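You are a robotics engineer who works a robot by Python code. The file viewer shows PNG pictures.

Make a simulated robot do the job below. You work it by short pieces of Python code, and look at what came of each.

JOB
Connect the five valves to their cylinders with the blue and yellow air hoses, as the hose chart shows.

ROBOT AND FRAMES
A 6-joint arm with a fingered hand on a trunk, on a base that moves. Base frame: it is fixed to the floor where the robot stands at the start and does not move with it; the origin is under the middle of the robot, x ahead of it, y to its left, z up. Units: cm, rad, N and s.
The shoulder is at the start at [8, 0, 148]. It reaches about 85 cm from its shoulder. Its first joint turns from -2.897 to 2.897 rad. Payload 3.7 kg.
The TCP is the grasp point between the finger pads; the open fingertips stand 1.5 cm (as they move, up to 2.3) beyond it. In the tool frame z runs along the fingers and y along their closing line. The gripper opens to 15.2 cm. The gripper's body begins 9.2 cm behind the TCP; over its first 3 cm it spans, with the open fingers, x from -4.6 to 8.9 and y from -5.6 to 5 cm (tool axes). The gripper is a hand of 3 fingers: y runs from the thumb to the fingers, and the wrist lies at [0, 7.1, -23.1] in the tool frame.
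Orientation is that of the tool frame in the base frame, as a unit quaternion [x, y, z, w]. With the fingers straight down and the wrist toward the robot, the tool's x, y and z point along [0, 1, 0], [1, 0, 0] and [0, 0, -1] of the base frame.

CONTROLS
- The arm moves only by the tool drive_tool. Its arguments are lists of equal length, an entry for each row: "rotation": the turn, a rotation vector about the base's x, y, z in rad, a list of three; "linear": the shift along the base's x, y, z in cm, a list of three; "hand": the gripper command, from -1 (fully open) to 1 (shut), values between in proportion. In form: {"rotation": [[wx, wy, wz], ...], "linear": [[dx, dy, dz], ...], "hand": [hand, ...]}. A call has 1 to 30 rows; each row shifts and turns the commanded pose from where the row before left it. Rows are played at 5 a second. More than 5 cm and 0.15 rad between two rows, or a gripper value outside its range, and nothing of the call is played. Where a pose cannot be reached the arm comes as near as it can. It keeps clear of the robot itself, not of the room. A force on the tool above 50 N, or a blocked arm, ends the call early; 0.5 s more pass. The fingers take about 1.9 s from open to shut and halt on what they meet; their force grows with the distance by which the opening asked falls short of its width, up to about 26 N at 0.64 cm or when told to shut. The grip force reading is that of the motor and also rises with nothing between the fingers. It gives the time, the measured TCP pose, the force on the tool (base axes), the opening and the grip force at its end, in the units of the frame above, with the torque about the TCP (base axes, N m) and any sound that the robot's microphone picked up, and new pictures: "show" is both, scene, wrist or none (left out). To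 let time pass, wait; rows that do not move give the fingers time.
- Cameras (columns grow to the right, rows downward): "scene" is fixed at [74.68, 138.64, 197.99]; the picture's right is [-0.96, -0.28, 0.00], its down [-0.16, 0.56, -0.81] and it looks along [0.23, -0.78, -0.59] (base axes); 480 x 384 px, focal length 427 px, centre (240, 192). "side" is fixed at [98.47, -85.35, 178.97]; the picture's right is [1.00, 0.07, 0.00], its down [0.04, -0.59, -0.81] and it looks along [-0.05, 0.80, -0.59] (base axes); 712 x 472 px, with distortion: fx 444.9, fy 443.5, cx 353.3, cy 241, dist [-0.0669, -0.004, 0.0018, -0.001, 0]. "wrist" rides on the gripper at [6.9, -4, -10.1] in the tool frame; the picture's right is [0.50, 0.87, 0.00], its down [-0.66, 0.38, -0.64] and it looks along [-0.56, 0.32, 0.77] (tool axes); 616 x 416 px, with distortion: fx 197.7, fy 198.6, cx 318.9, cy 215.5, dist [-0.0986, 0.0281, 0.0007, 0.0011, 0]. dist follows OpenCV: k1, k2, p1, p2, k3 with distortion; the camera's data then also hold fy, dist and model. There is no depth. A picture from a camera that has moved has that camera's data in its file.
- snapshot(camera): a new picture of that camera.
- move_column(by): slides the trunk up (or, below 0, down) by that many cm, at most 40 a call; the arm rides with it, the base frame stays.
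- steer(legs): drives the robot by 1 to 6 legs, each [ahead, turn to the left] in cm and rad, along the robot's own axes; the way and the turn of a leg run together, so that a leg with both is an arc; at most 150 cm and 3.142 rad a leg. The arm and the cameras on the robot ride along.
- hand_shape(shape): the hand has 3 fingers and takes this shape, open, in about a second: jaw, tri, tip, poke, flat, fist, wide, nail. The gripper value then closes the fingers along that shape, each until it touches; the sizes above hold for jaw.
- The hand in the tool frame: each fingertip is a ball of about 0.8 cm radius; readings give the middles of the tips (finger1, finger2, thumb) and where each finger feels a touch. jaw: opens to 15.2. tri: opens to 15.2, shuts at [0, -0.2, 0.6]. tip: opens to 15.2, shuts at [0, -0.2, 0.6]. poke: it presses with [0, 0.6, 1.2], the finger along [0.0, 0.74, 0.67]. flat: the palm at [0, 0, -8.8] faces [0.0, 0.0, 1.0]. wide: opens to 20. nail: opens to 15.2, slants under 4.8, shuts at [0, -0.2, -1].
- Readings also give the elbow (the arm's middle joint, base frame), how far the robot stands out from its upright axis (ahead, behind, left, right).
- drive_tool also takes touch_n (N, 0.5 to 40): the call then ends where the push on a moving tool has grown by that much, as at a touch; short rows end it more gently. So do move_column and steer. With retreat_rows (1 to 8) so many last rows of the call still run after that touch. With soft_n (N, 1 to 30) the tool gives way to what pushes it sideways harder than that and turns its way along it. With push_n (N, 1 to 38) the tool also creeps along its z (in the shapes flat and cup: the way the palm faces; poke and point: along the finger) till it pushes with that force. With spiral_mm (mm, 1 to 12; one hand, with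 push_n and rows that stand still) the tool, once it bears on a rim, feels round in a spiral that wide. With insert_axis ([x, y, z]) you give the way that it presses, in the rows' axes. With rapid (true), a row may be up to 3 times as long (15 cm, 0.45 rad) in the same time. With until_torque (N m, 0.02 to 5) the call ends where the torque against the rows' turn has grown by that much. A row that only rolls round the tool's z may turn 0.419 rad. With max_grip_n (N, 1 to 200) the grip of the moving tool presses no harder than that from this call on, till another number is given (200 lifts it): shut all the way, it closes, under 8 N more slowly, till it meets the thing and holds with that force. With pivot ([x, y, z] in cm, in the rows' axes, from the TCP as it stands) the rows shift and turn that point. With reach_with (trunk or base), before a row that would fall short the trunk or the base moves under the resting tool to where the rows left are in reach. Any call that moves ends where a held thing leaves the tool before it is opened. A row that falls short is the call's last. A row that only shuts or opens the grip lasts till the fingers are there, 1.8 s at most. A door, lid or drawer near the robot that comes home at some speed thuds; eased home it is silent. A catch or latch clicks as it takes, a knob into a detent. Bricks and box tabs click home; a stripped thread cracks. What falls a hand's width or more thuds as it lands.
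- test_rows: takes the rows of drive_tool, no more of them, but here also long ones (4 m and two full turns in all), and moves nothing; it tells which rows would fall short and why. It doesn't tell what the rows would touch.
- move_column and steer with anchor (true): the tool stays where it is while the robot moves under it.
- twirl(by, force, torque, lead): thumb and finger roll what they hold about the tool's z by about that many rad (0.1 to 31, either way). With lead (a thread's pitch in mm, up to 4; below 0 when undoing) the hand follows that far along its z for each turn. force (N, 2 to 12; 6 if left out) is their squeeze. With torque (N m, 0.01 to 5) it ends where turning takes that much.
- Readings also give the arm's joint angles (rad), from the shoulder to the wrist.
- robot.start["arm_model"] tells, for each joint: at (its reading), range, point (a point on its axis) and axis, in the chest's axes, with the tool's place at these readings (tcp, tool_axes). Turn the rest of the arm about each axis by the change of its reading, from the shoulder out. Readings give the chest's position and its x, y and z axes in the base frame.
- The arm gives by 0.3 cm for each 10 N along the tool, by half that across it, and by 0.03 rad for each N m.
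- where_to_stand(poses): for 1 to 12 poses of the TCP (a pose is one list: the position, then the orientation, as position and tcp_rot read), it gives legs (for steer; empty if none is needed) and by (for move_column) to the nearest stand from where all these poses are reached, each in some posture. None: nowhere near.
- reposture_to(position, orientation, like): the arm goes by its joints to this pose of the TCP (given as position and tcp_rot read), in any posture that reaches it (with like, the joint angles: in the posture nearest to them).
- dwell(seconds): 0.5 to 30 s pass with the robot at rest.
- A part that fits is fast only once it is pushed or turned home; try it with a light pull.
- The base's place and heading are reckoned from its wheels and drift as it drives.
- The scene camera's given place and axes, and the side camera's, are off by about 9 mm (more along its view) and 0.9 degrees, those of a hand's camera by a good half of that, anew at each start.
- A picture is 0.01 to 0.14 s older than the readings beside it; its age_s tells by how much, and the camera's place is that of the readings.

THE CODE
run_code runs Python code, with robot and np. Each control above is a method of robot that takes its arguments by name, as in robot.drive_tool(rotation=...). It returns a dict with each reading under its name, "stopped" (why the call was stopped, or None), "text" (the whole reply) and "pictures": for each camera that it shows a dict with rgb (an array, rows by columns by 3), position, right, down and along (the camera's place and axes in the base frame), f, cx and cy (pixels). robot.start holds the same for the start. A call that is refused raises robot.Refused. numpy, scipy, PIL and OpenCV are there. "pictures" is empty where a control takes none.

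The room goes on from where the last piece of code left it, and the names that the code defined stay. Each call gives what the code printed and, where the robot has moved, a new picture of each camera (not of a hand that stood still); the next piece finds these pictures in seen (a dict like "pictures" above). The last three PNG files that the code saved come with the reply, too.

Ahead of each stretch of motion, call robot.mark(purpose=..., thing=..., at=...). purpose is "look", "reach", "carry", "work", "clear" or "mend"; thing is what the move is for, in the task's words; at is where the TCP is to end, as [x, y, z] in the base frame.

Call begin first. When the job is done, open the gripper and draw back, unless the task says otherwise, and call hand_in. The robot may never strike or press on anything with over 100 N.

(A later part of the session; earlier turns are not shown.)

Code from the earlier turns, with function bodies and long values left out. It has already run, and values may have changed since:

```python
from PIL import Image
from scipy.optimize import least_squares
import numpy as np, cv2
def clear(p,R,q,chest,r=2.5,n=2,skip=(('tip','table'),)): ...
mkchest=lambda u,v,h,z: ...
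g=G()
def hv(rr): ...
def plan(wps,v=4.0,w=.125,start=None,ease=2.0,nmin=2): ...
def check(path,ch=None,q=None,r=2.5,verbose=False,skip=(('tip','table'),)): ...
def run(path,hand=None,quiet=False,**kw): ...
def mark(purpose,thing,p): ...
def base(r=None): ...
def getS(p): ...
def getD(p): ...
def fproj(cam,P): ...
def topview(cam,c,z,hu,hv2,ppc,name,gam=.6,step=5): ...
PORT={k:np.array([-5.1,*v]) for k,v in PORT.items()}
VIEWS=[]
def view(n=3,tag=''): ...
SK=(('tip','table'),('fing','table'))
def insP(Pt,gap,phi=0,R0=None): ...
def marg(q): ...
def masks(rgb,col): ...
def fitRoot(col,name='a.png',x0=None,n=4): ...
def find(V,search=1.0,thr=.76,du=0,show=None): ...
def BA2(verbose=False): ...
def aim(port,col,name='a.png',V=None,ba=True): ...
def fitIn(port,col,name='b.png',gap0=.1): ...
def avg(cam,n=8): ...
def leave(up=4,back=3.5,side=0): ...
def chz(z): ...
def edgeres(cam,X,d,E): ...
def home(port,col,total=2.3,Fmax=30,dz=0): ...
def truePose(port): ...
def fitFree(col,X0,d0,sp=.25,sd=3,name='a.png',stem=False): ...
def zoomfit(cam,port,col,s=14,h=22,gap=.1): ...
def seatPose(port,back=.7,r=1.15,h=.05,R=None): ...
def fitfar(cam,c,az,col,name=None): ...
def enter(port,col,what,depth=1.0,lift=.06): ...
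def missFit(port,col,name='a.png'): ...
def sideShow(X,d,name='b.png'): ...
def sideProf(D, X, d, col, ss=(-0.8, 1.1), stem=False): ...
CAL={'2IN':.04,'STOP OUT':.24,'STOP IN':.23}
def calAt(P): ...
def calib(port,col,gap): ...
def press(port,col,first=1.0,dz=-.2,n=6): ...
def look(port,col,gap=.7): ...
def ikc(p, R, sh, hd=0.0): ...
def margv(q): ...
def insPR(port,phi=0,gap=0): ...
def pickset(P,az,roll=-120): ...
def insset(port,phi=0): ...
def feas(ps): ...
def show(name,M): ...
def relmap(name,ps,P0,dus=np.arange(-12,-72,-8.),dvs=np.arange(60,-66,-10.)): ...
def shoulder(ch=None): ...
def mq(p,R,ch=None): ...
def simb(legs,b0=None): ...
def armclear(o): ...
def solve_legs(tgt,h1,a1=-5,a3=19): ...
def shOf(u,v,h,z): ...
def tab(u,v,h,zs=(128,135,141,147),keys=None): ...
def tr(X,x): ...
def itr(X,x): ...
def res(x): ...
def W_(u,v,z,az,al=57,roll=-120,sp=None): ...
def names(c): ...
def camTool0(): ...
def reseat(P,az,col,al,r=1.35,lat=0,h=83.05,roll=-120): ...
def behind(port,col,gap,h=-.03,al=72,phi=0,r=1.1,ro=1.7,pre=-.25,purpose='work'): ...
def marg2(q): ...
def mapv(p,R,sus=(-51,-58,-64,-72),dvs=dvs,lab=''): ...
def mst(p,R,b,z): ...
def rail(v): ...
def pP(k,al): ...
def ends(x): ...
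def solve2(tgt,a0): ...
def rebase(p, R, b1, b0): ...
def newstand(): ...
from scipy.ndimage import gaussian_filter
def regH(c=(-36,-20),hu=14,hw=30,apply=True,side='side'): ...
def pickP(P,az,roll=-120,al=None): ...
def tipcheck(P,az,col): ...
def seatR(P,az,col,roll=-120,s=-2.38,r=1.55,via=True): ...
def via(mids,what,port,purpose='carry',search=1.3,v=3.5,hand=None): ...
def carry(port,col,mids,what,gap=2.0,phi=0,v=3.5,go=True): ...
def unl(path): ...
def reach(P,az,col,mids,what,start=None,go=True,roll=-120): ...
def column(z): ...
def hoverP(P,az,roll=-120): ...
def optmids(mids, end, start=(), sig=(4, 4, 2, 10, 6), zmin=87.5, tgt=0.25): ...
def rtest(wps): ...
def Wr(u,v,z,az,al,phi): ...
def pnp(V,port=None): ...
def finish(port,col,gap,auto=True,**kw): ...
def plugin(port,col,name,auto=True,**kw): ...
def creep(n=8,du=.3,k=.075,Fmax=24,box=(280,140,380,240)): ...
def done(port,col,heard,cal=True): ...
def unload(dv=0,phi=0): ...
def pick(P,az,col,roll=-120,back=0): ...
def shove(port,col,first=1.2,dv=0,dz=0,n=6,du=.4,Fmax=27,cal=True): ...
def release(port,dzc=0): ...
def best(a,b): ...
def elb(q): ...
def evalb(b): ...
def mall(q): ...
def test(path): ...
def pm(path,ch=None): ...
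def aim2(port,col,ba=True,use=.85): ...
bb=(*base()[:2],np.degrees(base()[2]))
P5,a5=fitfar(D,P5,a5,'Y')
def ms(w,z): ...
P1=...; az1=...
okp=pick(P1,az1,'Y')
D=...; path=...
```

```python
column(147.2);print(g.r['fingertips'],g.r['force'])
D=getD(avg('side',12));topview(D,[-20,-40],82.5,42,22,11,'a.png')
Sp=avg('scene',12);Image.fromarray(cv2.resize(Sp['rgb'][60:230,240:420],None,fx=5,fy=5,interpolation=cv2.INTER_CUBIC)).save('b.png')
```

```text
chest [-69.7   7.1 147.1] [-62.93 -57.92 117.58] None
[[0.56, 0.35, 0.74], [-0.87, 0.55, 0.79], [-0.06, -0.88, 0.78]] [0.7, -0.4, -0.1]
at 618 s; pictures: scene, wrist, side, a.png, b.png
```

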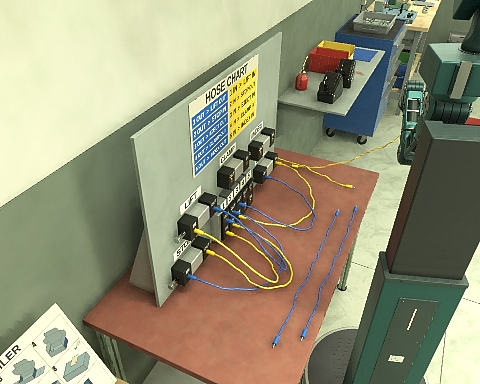

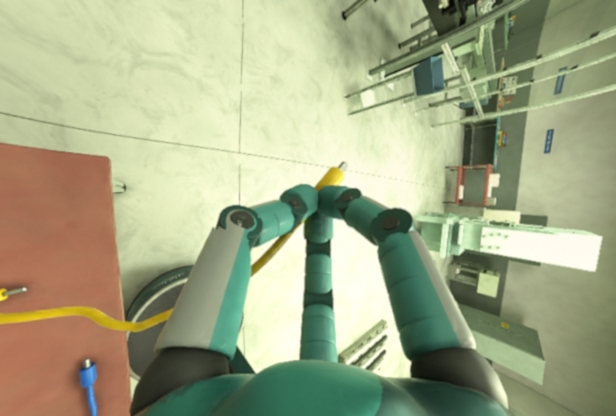

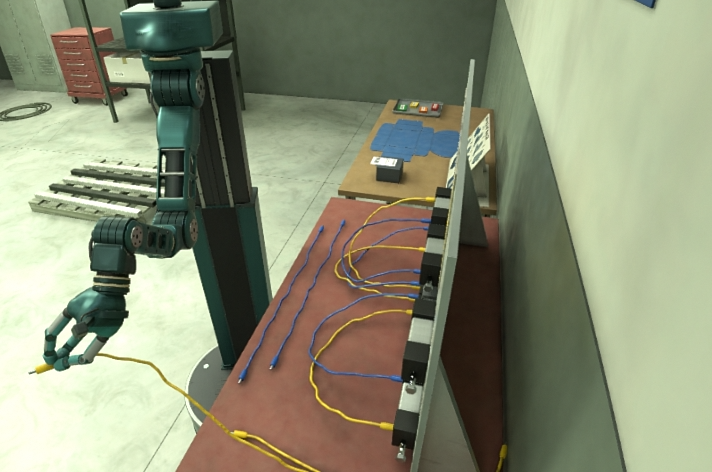

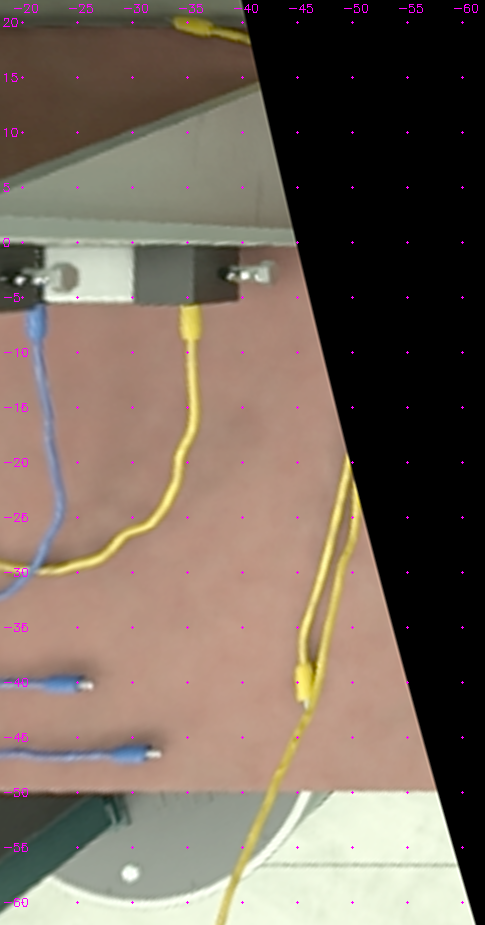

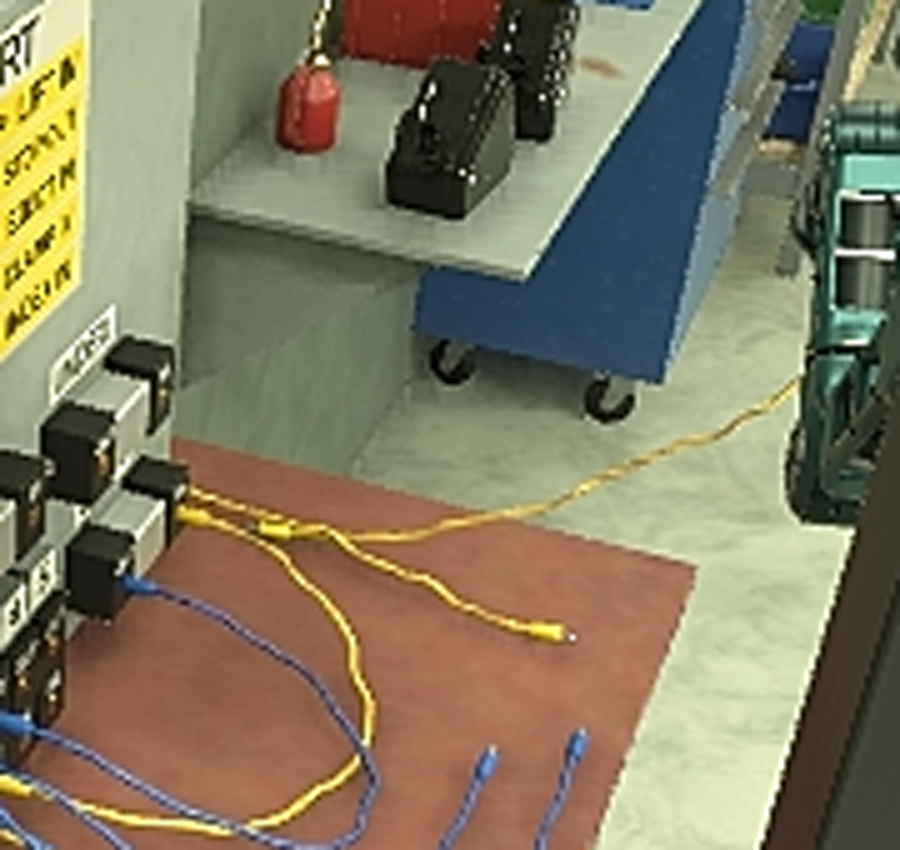

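```python
path=plan([W_(-72,-62,119,-125,57),W_(-67,-63,133,-103,70)],v=2.5);check(path,r=1.2,skip=SK)
if test(path) and g.ok:
    run(path);print(g.r['fingertips'])
    Sp=avg('scene',12);Image.fromarray(cv2.resize(Sp['rgb'][60:230,240:420],None,fx=5,fy=5,interpolation=cv2.INTER_CUBIC)).save('b.png')
    topview(getS(Sp),[-25,-45],82.5,27,22,14,'a.png')
```

```text
rows 12 ikerr 0.00 dq 0.10 jmargin 0.31 q_end [ 0.36  0.71  0.    1.9   0.44 -1.69  1.13] [(34.0, 'upper', 'table', 0), (37.7, 'fore', 'table', 0), (39.0, 'palm', 'table', 0)]
margin min 0.31 at 12/12, end 0.31, largest joint step 0.10, q1 0.07..0.38, elbow x 28.2
every row is in reach
t 620.4 stop None p [-67.04 -63.3  132.91] F [-0.18  0.37 -0.5 ] w 0.0 gf 4.5 {"joints allow a turn about the tool's z of": [1.745, -0.698], 'stops so far': 1}
   off target [-0.04 -0.3  -0.09] ang 0.003
[[0.56, 0.35, 0.74], [-0.92, 0.44, 0.82], [-0.06, -0.88, 0.78]]
at 621 s; pictures: scene, wrist, side, b.png, a.png
```

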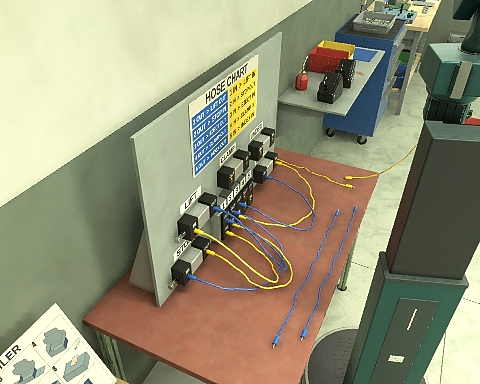

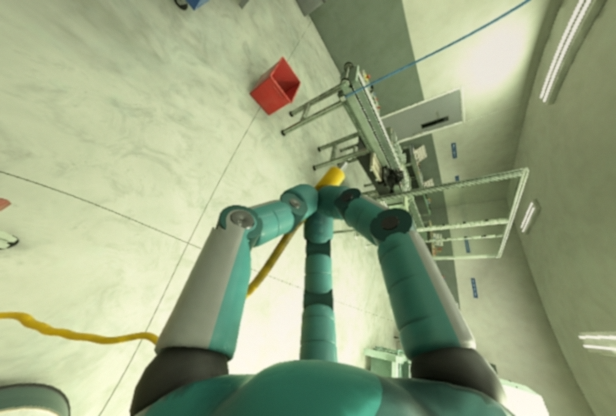

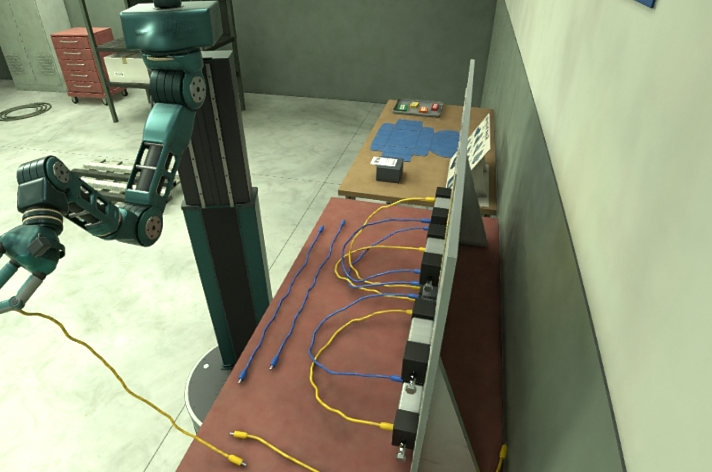

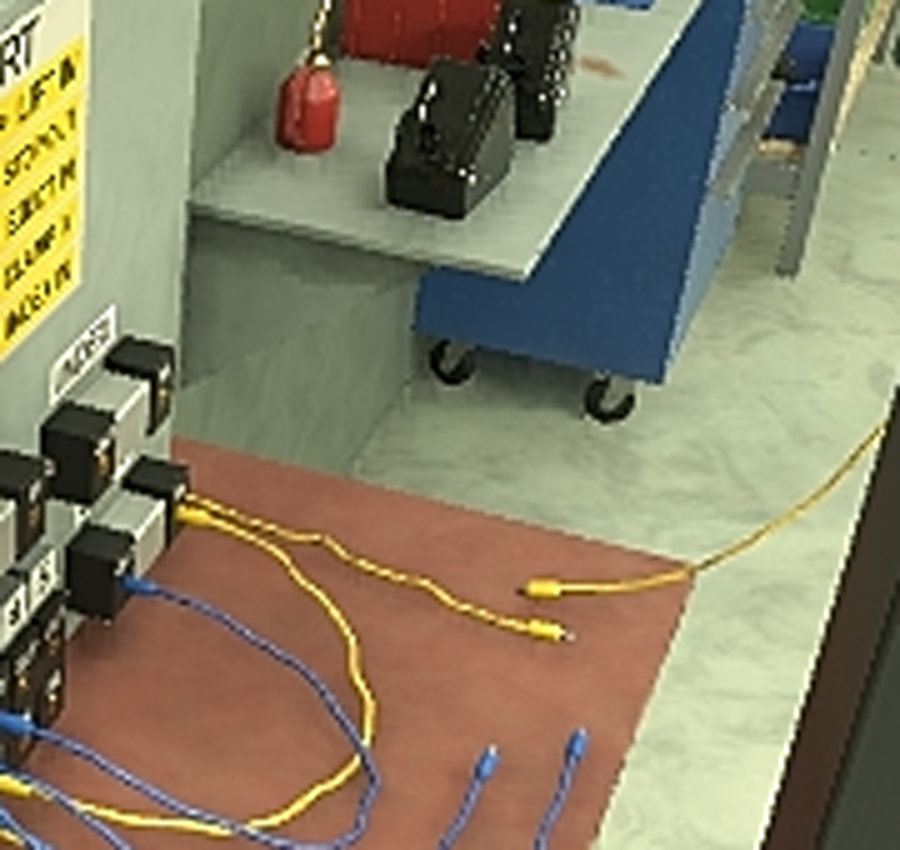

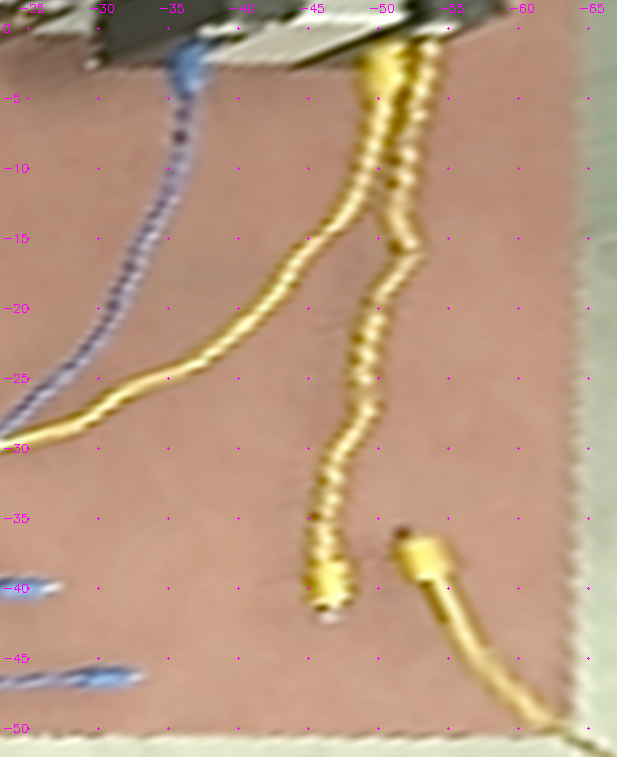

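```python
ws=[(-52,-62,144,-82,85),(-34,-60,151,-60,92),(-27,-45,137,-42,85),(-22,-26,118,-20,72),(-19,-13,103,-3,56)]
for w in ws: print(w,ms(W_(*w),147.1))
path=plan([W_(*w) for w in ws],v=3.);check(path,r=1.2,skip=SK);pm(path);print(len(path[0]))
```

```text
(-52, -62, 144, -82, 85) ('0.35', array([ 0.18,  0.83,  0.  ,  1.93,  0.58, -1.65,  0.99]))
(-34, -60, 151, -60, 92) ('0.47', array([-0.04,  1.01,  0.  ,  1.66,  0.73, -1.53,  0.81]))
(-27, -45, 137, -42, 85) ('0.36', array([-0.19,  0.63,  0.  ,  1.98,  0.86, -1.64,  0.78]))
(-22, -26, 118, -20, 72) ('0.34', array([-0.44,  0.24,  0.  ,  2.01,  0.89, -1.66,  0.57]))
(-19, -13, 103, -3, 56) ('0.36', array([-0.71,  0.19,  0.  ,  1.69,  0.78, -1.64,  0.43]))
rows 38 ikerr 0.01 dq 0.07 jmargin 0.32 q_end [-0.71  0.18  0.    1.7   0.78 -1.64  0.43] [(11.8, 'tip', 'CLAMP', 38), (12.1, 'tip', 'valves', 38), (12.5, 'tip', 'INDEX', 36)]
margin min 0.31 at 2/38, end 0.36, largest joint step 0.07, q1 -0.71..0.36, elbow x 15.2
39
at 621 s; pictures: none, as the robot has not moved
```

```python
path=plan([W_(*w) for w in ws[:2]],v=2.6);check(path,r=1.2,skip=SK)
if test(path) and g.ok:
    run(path);print(g.r['fingertips'])
```

```text
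rows 17 ikerr 0.01 dq 0.05 jmargin 0.32 q_end [-0.03  1.01  0.    1.67  0.74 -1.53  0.81] [(32.0, 'fing', 'panel', 17), (32.6, 'cam', 'panel', 17), (33.0, 'cam', 'brace', 17)]
margin min 0.31 at 3/17, end 0.47, largest joint step 0.05, q1 -0.03..0.36, elbow x 31.5
every row is in reach
t 624.5 stop None p [-33.97 -59.81 151.28] F [-0.16  0.27 -0.4 ] w 0.0 gf 4.9 {"joints allow a turn about the tool's z of": [1.92, -3.84], 'stops so far': 1}
   off target [0.03 0.19 0.28] ang 0.004
[[0.56, 0.35, 0.74], [-0.92, 0.44, 0.82], [-0.06, -0.88, 0.78]]
at 625 s; pictures: scene, wrist, side
```

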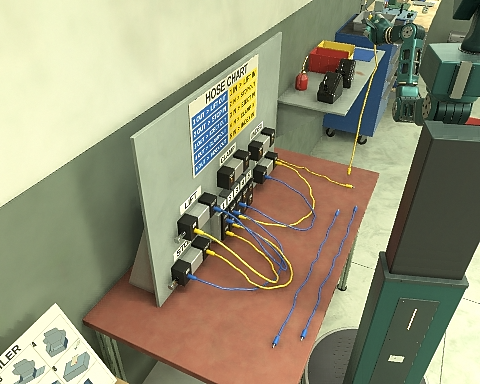

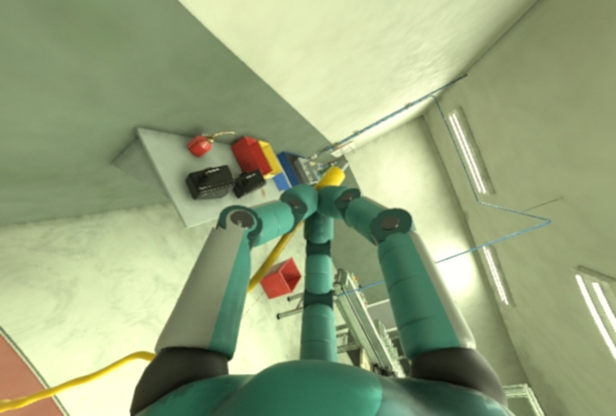

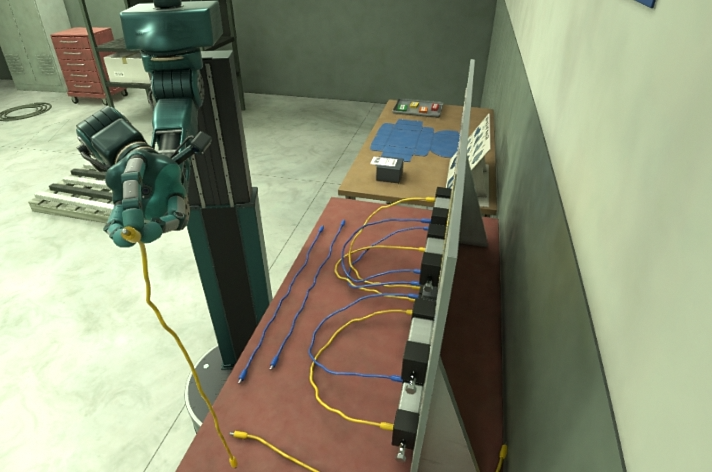

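```python
def blob(cam,c,col='Y',h=7):
    m=masks(cam['rgb'],col)[0];x0,y0=int(c[0]-h),int(c[1]-h);w=gaussian_filter(m.astype(float),1.2)[y0:y0+2*h+1,x0:x0+2*h+1];i=np.unravel_index(w.argmax(),w.shape);return np.array([x0+i[1],y0+i[0]],float)
for i in range(3):
    Dc=getD(avg('side',1));Sc=getS(avg('scene',1));a=blob(Dc,(233,461));b_=blob(Sc,(350,170),h=6)
    s=least_squares(lambda X:np.r_[fproj(Dc,X)-a,fproj(Sc,X)-b_],[-38,-52,88]);print(a,b_,s.x.round(1),s.fun.round(1))
```

```text
[229. 465.] [350. 169.] [-37.6 -54.8  86.2] [-0.1 -0.  -0.3  0. ]
[229. 466.] [350. 169.] [-37.5 -55.   86.1] [-0.1 -0.  -0.3  0. ]
[229. 466.] [350. 169.] [-37.5 -55.   86.1] [-0.1 -0.  -0.3  0. ]
at 626 s; pictures: none, as the robot has not moved
```

```python
ws2=[W_(-25,-62.5,151.5,-58,92,sp=1.8),W_(-25,-56,142,-52,88,sp=2.4),W_(-25,-41,128,-36,80),W_(-22.5,-25,115,-17,68),W_(-19.5,-13,106.5,-3,54)]
path=plan(ws2,v=3.6);check(path,r=1.2,skip=SK);print(len(path[0]))
if test(path) and g.ok:
    run(path);column(139.5);print(g.r['fingertips'])
    view(4,'via');V=VIEWS[-1];find(V,1.3,.78);e,r_=pnp(V);print(list(V['obs']),r_.round(1),e[3:].round(2))
    if len(V['obs'])>=3: BA2()
    fitRoot('Y');D=getD(avg('side',12));topview(D,[-28,-30],82.5,24,32,14,'b.png')
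```

```text
rows 28 ikerr 0.00 dq 0.10 jmargin 0.24 q_end [-0.71  0.21  0.    1.82  0.78 -1.77  0.55] [(12.2, 'tip', 'CLAMP', 28), (13.0, 'fing', 'CLAMP', 28), (13.1, 'tip', 'INDEX', 27)]
29
margin min 0.23 at 28/28, end 0.23, largest joint step 0.10, q1 -0.71..-0.03, elbow x 16.0
every row is in reach
t 632.6 stop None p [-19.54 -12.95 106.36] F [-0.18 -0.14 -0.8 ] w 0.0 gf 5.8 {"joints allow a turn about the tool's z of": [2.269, -3.491], 'stops so far': 1}
   off target [-0.04  0.05 -0.14] ang 0.006
chest [-69.6   7.2 139.5] [-19.53 -12.84  98.78] None
[[0.45, 0.33, 0.61], [-0.92, 0.44, 0.82], [-0.06, -0.88, 0.78]]
['4IN', '4OUT', '5IN', '5OUT', 'INDEX IN', 'INDEX OUT'] [0.1 0.1 0.  0.1 0.1 0.1] [-0.08  0.05  0.01]
root: ahead 0.77 lat -0.09 up -0.19 yaw 1.9 pitch 11.3 rms 0.33 [49, 19, 0] tip [2.25 1.31 4.5 ]
at 634 s; pictures: scene, wrist, side, a.png, b.png
```

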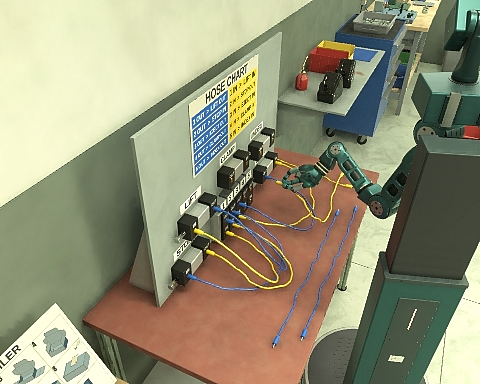

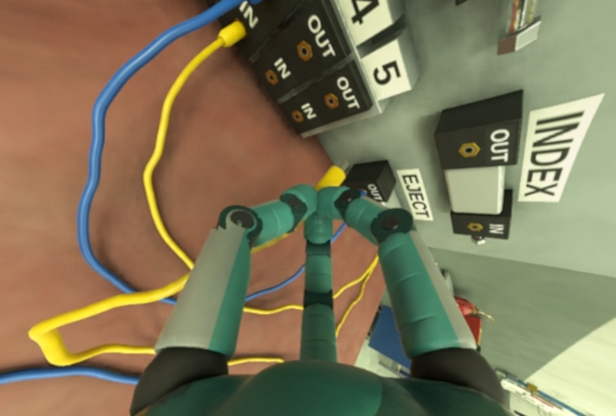

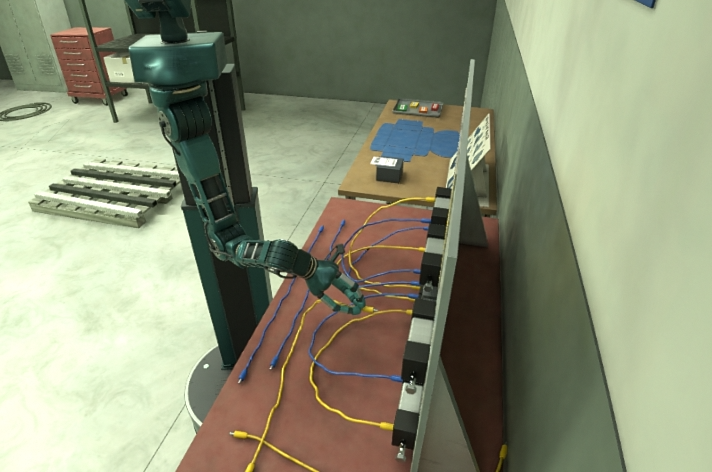

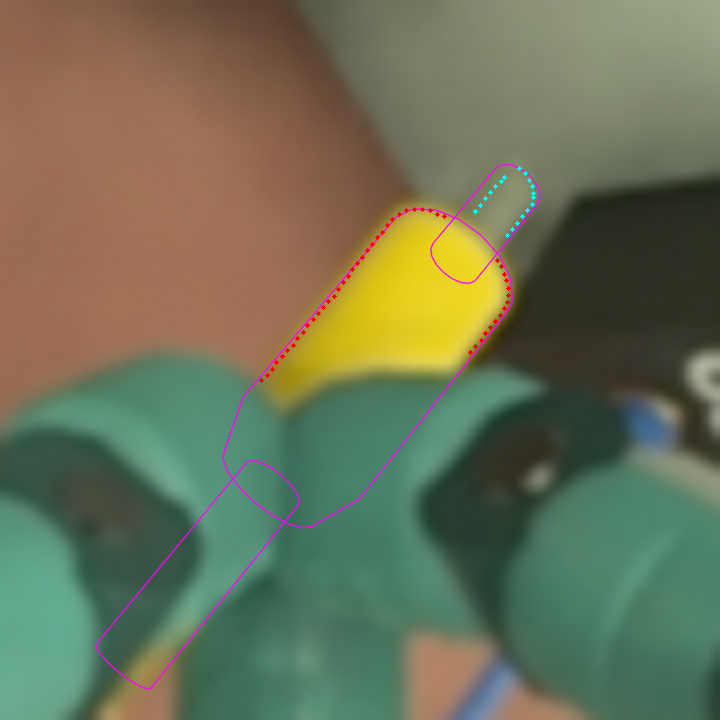

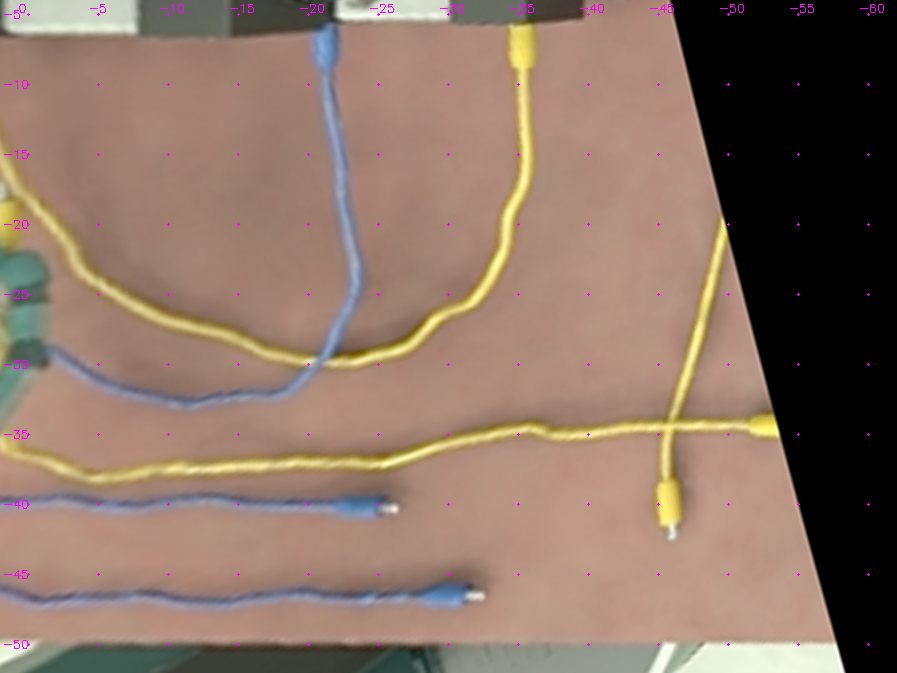

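```python
carry('5IN','Y',[],'yellow air hose to valve 5 IN')
```

```text
rows 9 ikerr 0.00 dq 0.11 jmargin 0.25 q_end [-0.86  0.44  0.    1.11  0.69 -1.44  0.4 ] [(4.8, 'tip', 'valves', 9), (5.2, 'fing', 'valves', 9), (9.4, 'palm', 'table', 9)]
margin min 0.23 at 0/9, end 0.56, largest joint step 0.11, q1 -0.86..-0.71, elbow x 15.9
every row is in reach
t 636.2 stop None p [-12.15 -10.87  87.34] F [-0.35  0.23 -0.4 ] w 0.0 gf 4.7 {"joints allow a turn about the tool's z of": [2.269, -3.665], 'stops so far': 1}
   off target [ 0.01  0.02 -0.04] ang 0.005
[[0.45, 0.33, 0.61], [-0.92, 0.44, 0.82], [-0.06, -0.88, 0.78]]
root: ahead 0.75 lat -0.06 up -0.14 yaw 2.6 pitch 9.3 rms 0.12 [51, 20, 0] tip [2.23 1.21 4.55]
['4IN', '4OUT', '5IN', '5OUT'] [0.1 0.1 0.  0.2] shift [ 0.03 -0.01 -0.02] tip [ -7.16 -11.13  86.05] dir [ 1.    0.01 -0.03] to hole [2.06 0.06 0.06]
side: body -0.30 (105) stem -0.36 (91) cal -0.07 -> -0.27 True
=> e [1.9  0.19 0.26] dir [ 1.   -0.01 -0.06]
at 636 s; pictures: scene, wrist, side, a.png, b.png
```

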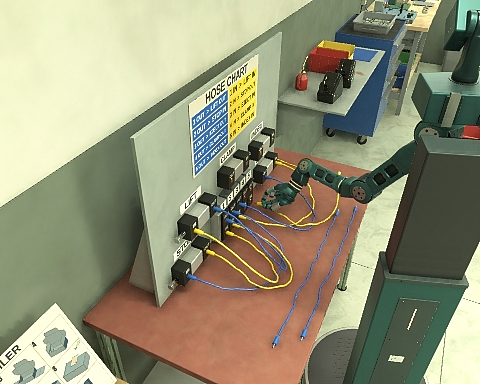

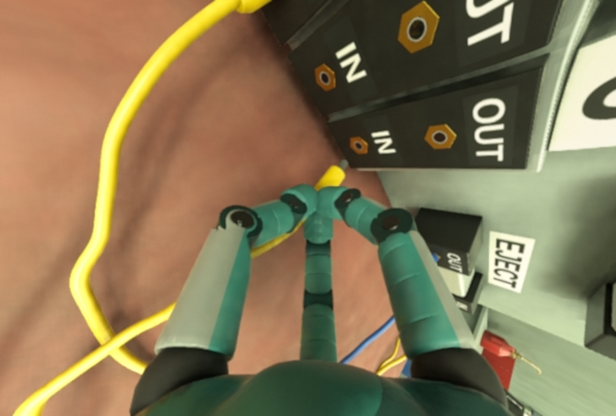

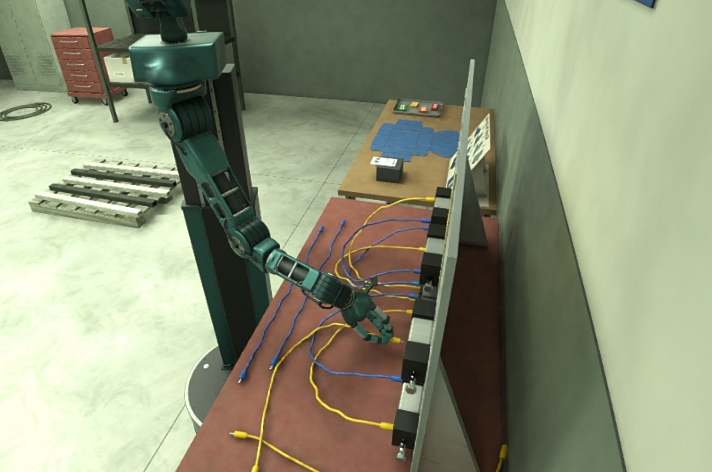

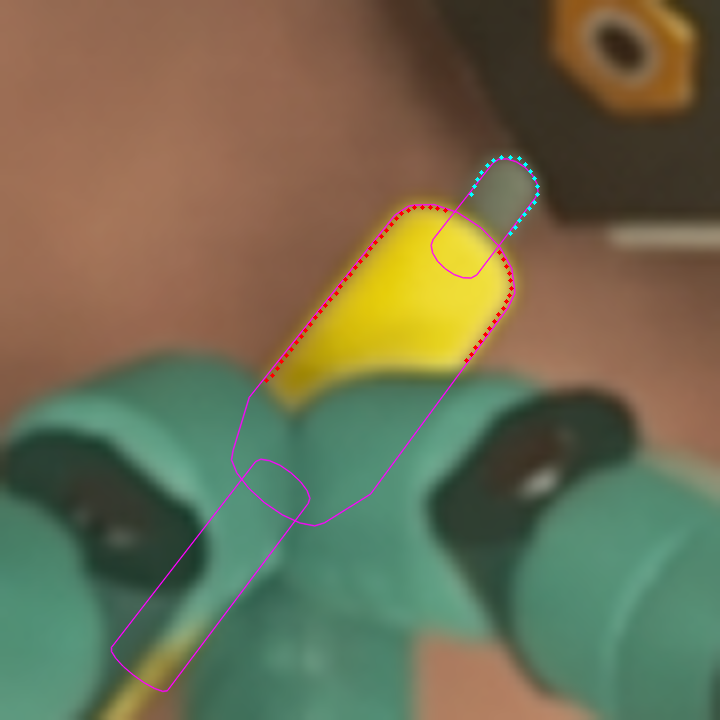

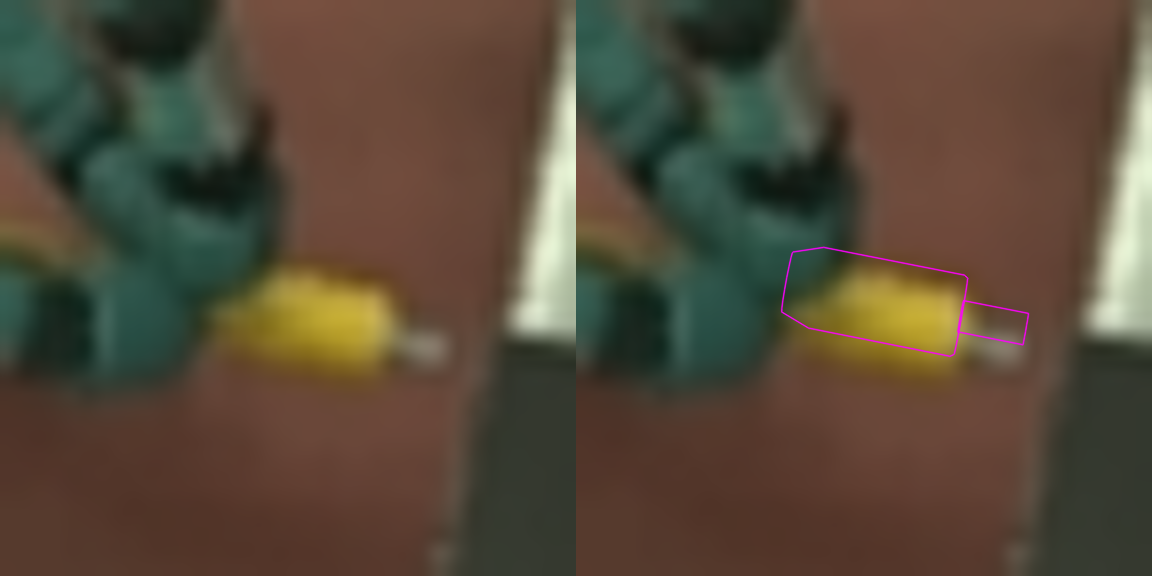

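```python
g.dd=np.array([1,0,-.04]);plugin('5IN','Y','yellow air hose',al=71)
```

```text
entered F [-3.9 -0.3  0.5] None [[0.42, 0.23, 0.55], [-0.82, 0.48, 0.77], [0.06, -0.78, 0.77]]
front gap 0.65 [-0.03  0.02] [0.9 0. ] 3
step [-0.51 -0.24 -0.8 ] turn [-0.   -0.42  0.04] (0.54, array([-0.8 ,  0.4 ,  0.  ,  0.84,  1.07, -1.06, -0.26]))
[(1.7, 'tip', 'valves'), (3.1, 'fing', 'valves'), (4.3, 'palm', 'table')]
[-4.86  0.11  0.77] [ 0.2  0.3 -0. ] 4.9 [[0.69, 0.38, 0.49], [-0.89, 0.54, 0.45], [0.05, -1.07, 0.54]]
free fit [-0.04 -0.06  0.05] [ 2.3 -2.2]
tips rel. rear [[-0.63, 0.17, 1.08], [-1.09, -0.76, -0.13], [-1.0, 1.1, -0.15]] dir [ 1.    0.04 -0.04] rear-port [-3.69 -0.12  0.11] side 0.01 (104) cal -0.07
[ -9.39 -11.05  86.69] [-13.5   0.4   2.3] 5.3 [[0.69, 0.38, 0.49], [-0.89, 0.54, 0.45], [0.05, -1.07, 0.54]] [True, False, True] None None
[ -9.48 -11.01  86.85] [-13.5   0.7   1.7] 5.4 [[0.69, 0.38, 0.49], [-0.89, 0.54, 0.45], [0.05, -1.07, 0.54]] [True, False, True] None None
[ -9.41 -11.11  87.02] [-13.6   0.4   0.7] 5.7 [[0.71, 0.4, 0.4], [-0.89, 0.54, 0.45], [0.05, -1.07, 0.54]] [True, False, True] None None
[ -9.12 -10.99  86.81] [-18.3   0.7   1. ] 5.2 [[0.71, 0.4, 0.4], [-0.94, 0.44, 0.43], [0.05, -1.07, 0.54]] [True, True, True] None None
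[ -8.87 -10.85  86.95] [-15.5   0.4   0.3] 5.1 [[0.72, 0.41, 0.42], [-0.94, 0.44, 0.43], [0.05, -1.07, 0.54]] [True, True, True] snap None
front gap -0.17 [-0.03  0.07] [ 0.8 -4.6] 2
side offset in hole 0.12 (62), predicted -0.07
LATCHED 5IN 13 ['1IN', '1OUT', '2IN', '2OUT', '3IN', '3OUT', '5IN', 'EJECT IN', 'EJECT OUT', 'LIFT IN', 'LIFT OUT', 'STOP IN', 'STOP OUT']
at 646 s; pictures: scene, wrist, side, a.png, c.png, b.png
```

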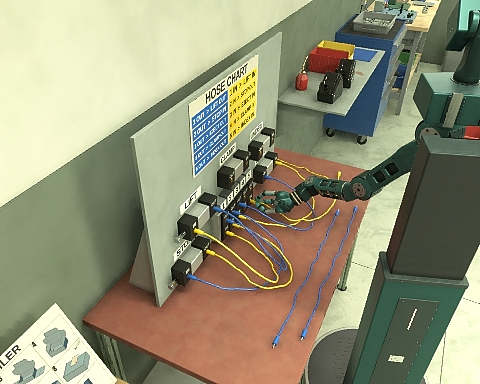

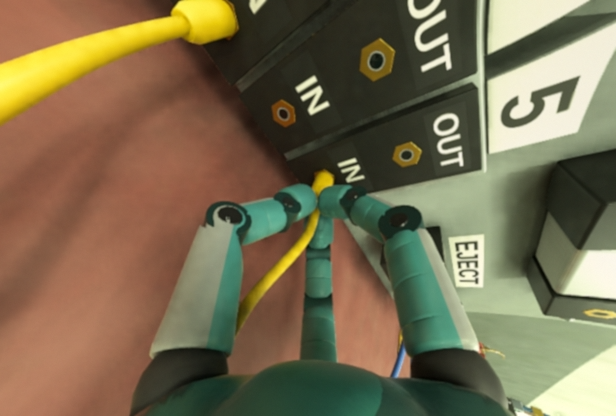

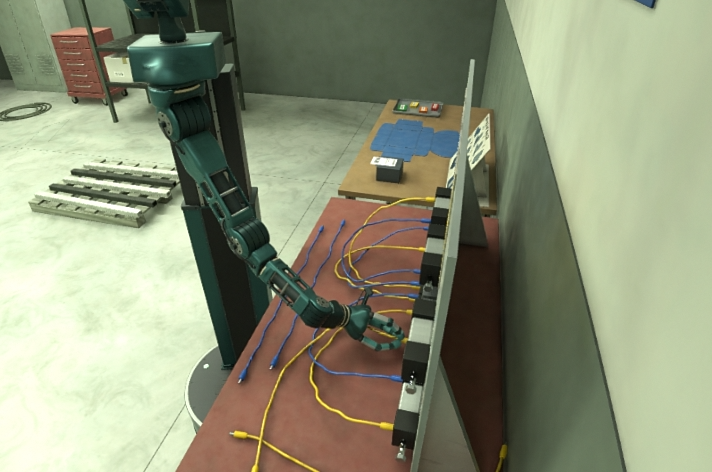

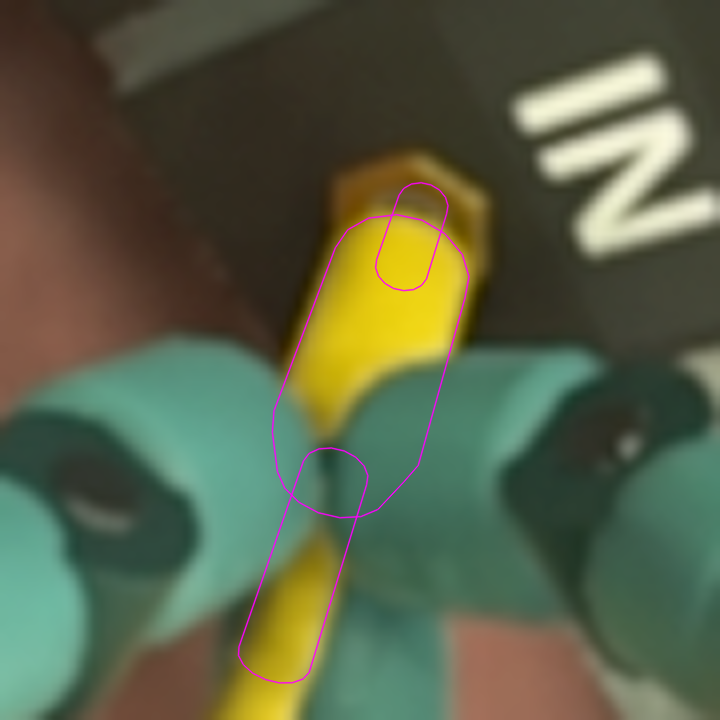

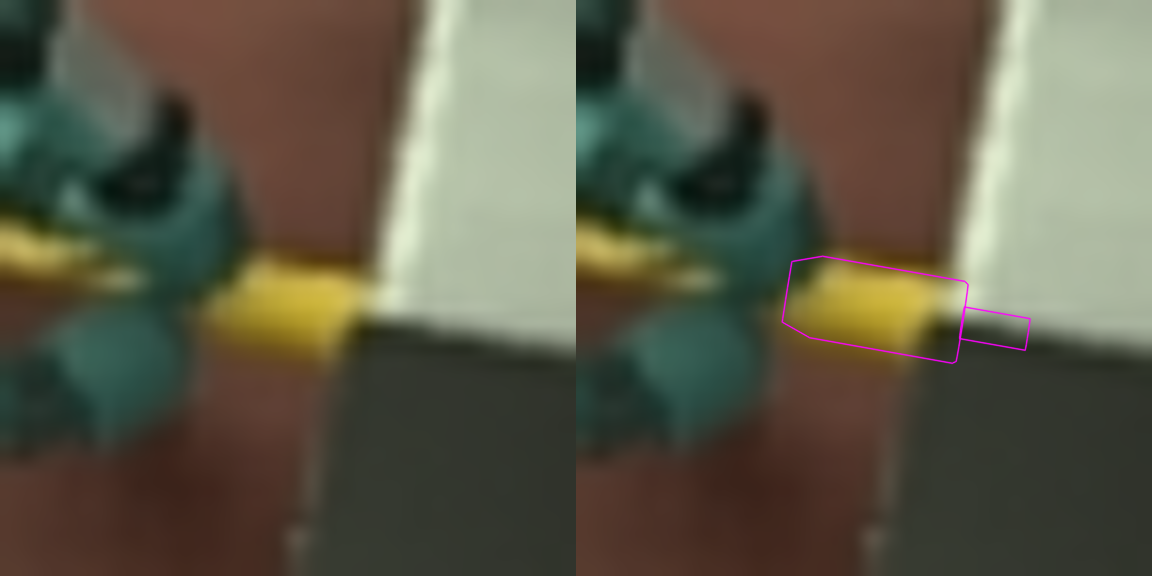

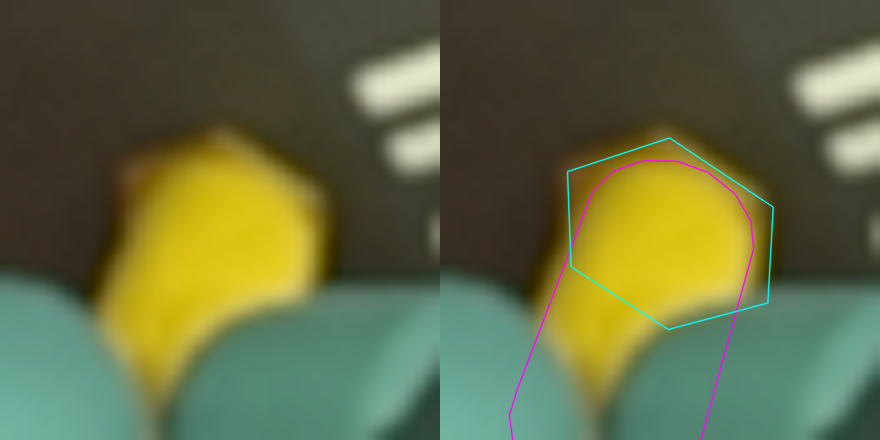

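```python
CAL.pop('5IN',None);D=getD(avg('side',12));S_=getS(avg('scene',14));topview(S_,[-33,-45],82.6,18,20,20,'a.png')
PY,aY=fitfar(S_,[-34,-54.5],-92,'Y');P4,a4=fitfar(D,[-39.9,-45.8],-175,'Y');g.al=49
for z in (134,137,139.5,141): print(z,ms(pickP(PY,aY),z)[0],ms(hoverP(PY,aY),z)[0],ms(pP('INDEX IN',51),z)[0],ms(insP(PORT['INDEX IN']+[-1,0,1.2],2),z)[0],ms(pP('INDEX IN',71),z)[0])
for az in (-175,-165,-155):
    print(az,[(al,z,ms(pickP(P4,az,al=al),z)[0]) for al in (40,48) for z in (106,111,116,121)])
```

```text
far fit [-33.05 -53.53] az -82
far fit [-39.69 -45.83] az -177
134 0.79 0.90 0.16 -0.01 0.31
137 0.63 0.84 0.23 0.04 0.37
139.5 0.45 0.75 0.28 0.09 0.43
141 0.30 0.69 0.19 0.13 0.40
-175 [(40, 106, '0.05'), (40, 111, '0.01'), (40, 116, '-0.04'), (40, 121, '-0.11'), (48, 106, '0.04'), (48, 111, '-0.02'), (48, 116, '-0.10'), (48, 121, '-0.22')]
-165 [(40, 106, '0.18'), (40, 111, '0.14'), (40, 116, '0.09'), (40, 121, '0.04'), (48, 106, '0.19'), (48, 111, '0.14'), (48, 116, '0.08'), (48, 121, '0.00')]
-155 [(40, 106, '0.19'), (40, 111, '0.26'), (40, 116, '0.22'), (40, 121, '0.18'), (48, 106, '0.23'), (48, 111, '0.27'), (48, 116, '0.22'), (48, 121, '0.16')]
at 646 s; pictures: a.png
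```

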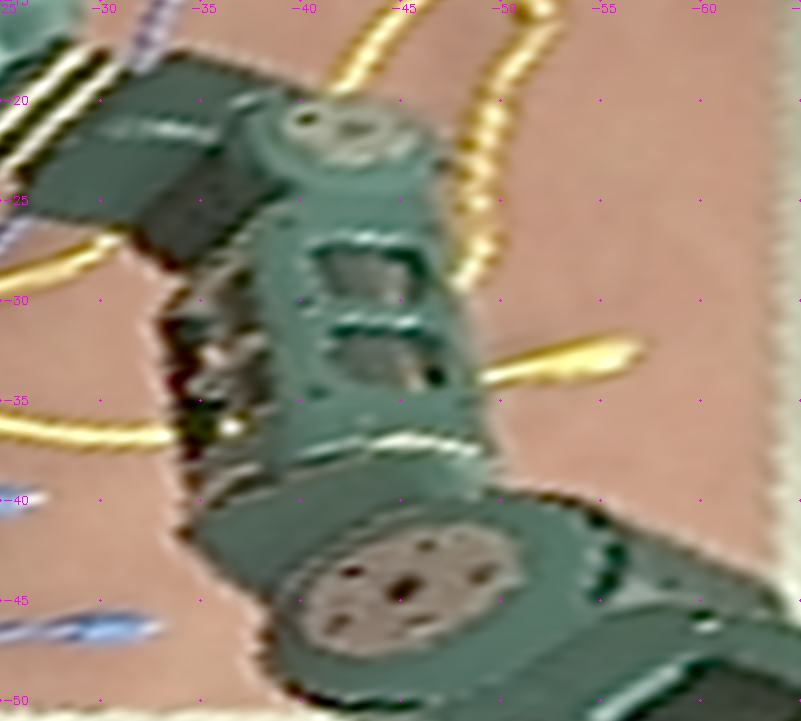

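```python
mids=[W_(-17,-17,94,-10,57),W_(-28,-36,92,-52,51)]
P1,az1=reach(PY,aY,'Y',mids,'far plug of the yellow air hose, for INDEX IN')
```

```text
rows 19 ikerr 0.01 dq 0.24 jmargin 0.50 q_end [-0.31  0.41  0.    1.11  0.42 -0.89  1.12] [(1.6, 'tip', 'valves', 0), (3.1, 'fing', 'valves', 0), (4.5, 'palm', 'table', 0)]
margin min 0.42 at 0/19, end 0.74, largest joint step 0.24, q1 -0.82..-0.31, elbow x 16.4
every row is in reach
pick margin 0.43 [-0.28  0.55  0.    0.73  0.54 -0.7   0.93] [(5.3, 'palm', 'table'), (10.4, 'cam', 'table')]
t 650.6 stop None p [-33.68 -48.76  87.44] F [-0.1  -0.02  0.4 ] w 1.53 gf 0.1 {"joints allow a turn about the tool's z of": [2.269, -2.269], 'stops so far': 1}
   off target [ 1.06 -0.19  0.54] ang 0.014
fit3 [-32.82 -53.16  82.7 ] az -80.4 rms 0.38 [72, 15, 0]
at 651 s; pictures: scene, wrist, side, a.png
```

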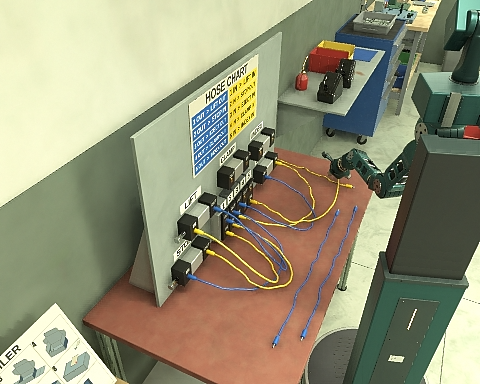

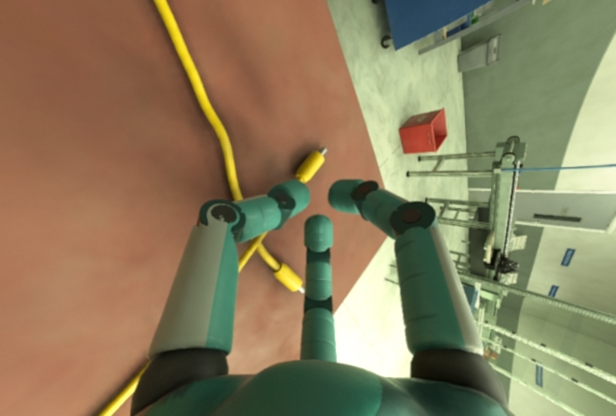

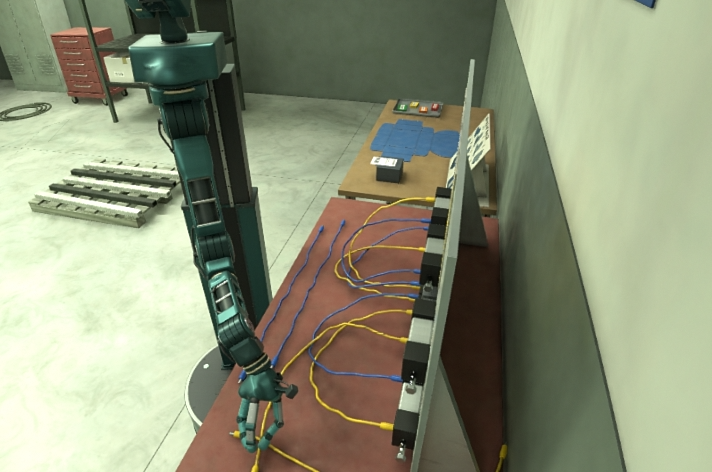

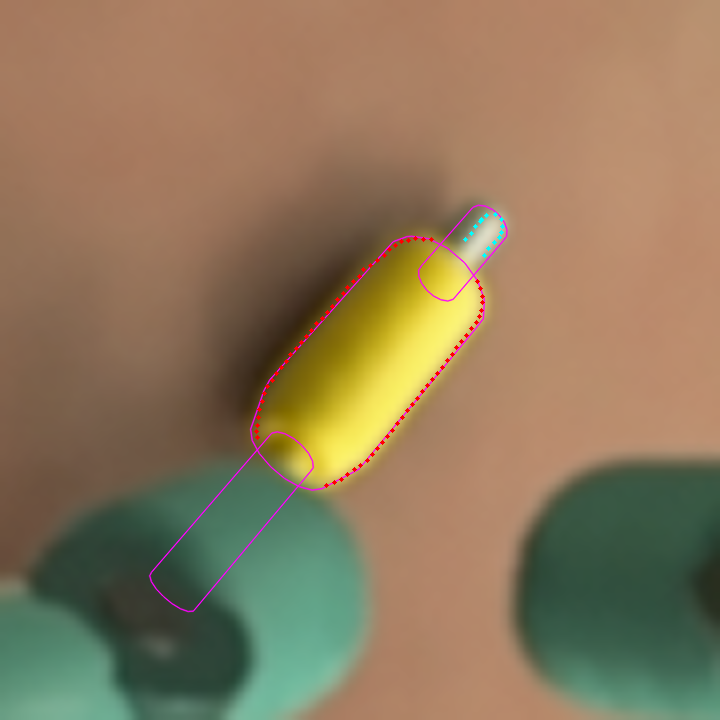

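```python
okp=pick(P1,az1,'Y')
if okp and g.rms<.5:
    mids=[W_(-31.5,-49,92,-70,52),W_(-22,-40,102.5,-28,55)]
    carry('INDEX IN','Y',mids,'yellow air hose to INDEX IN')
```

```text
rows 6 ikerr 0.00 dq 0.10 jmargin 0.74 q_end [-0.27  0.53  0.    0.78  0.55 -0.73  0.92] [(5.5, 'palm', 'table', 6), (10.5, 'cam', 'table', 6), (10.7, 'flange', 'table', 6)]
   r [1.63 1.66 1.48] z [0.64 0.64 0.55] touch [None, None, [-0.57, -1.52, 1.42]]
fit3 [-33.02 -53.03  82.7 ] az -78.1 rms 0.57 [59, 20, 20]
pinch s -2.41 lat -0.01 h [82.88 82.99]
t 653.9 stop None p [-33.2  -50.86  83.78] F [0.84 0.37 3.5 ] w 0.0 gf 4.9 {'mean force': [0.4, 0.54, 4.4], 'touch': [[0.29, 0.2, 1.3], None, [-0.24, -0.81, 1.3]], "joints allow a turn about the tool's z of": [0.698, -0.873], 'stops so far': 1}
[[0.51, 0.34, 0.55], [-1.0, 0.67, 0.67], [0.04, -1.06, 0.66]] [83.89 82.94 82.98]
t 654.8 stop None p [-33.37 -50.76  84.5 ] F [ 0.43 -0.12  0.1 ] w 0.0 gf 4.8 {"joints allow a turn about the tool's z of": [0.698, -1.047], 'stops so far': 1}
[[0.58, 0.33, 0.57], [-1.0, 0.67, 0.67], [-0.06, -0.85, 0.6]]
root: ahead 1.03 lat 0.01 up -0.12 yaw -2.5 pitch -2.8 rms 0.42 [48, 14, 9] tip [1.57 1.32 5.12]
(array([0.49, 0.57, 2.86]), array([0.41, 0.29, 0.86])) 0.41617661432417435
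rows 17 ikerr 0.01 dq 0.16 jmargin 0.15 q_end [-0.41  0.83  0.    0.91  0.86 -1.79  0.03] [(5.4, 'tip', 'INDEX', 17), (6.0, 'palm', 'table', 0), (6.3, 'fing', 'INDEX', 17)]
margin min 0.14 at 14/17, end 0.21, largest joint step 0.16, q1 -0.41..-0.27, elbow x 23.9
every row is in reach
t 658.7 stop None p [-12.47 -33.31 105.79] F [-0.49  0.41 -0.4 ] w 0.0 gf 5.2 {"joints allow a turn about the tool's z of": [2.618, -3.142], 'stops so far': 1}
   off target [ 0.11 -0.08  0.07] ang 0.010
[[0.58, 0.33, 0.57], [-1.0, 0.67, 0.67], [-0.06, -0.85, 0.6]]
root: ahead 1.13 lat -0.04 up -0.15 yaw -3.0 pitch -0.6 rms 0.24 [45, 14, 0] tip [1.67 1.48 5.14]
['INDEX IN'] [0.] shift [-0.   -0.03 -0.01] tip [ -7.   -33.58 105.04] dir [ 1.   -0.01  0.03] to hole [ 1.91  0.21 -0.15]
side: body -0.11 (113) stem -0.08 (223) cal -0.10 -> 0.00 True
=> e [ 1.91  0.21 -0.15] dir [ 1.   -0.01  0.03]
at 659 s; pictures: scene, wrist, side, a.png, b.png
```

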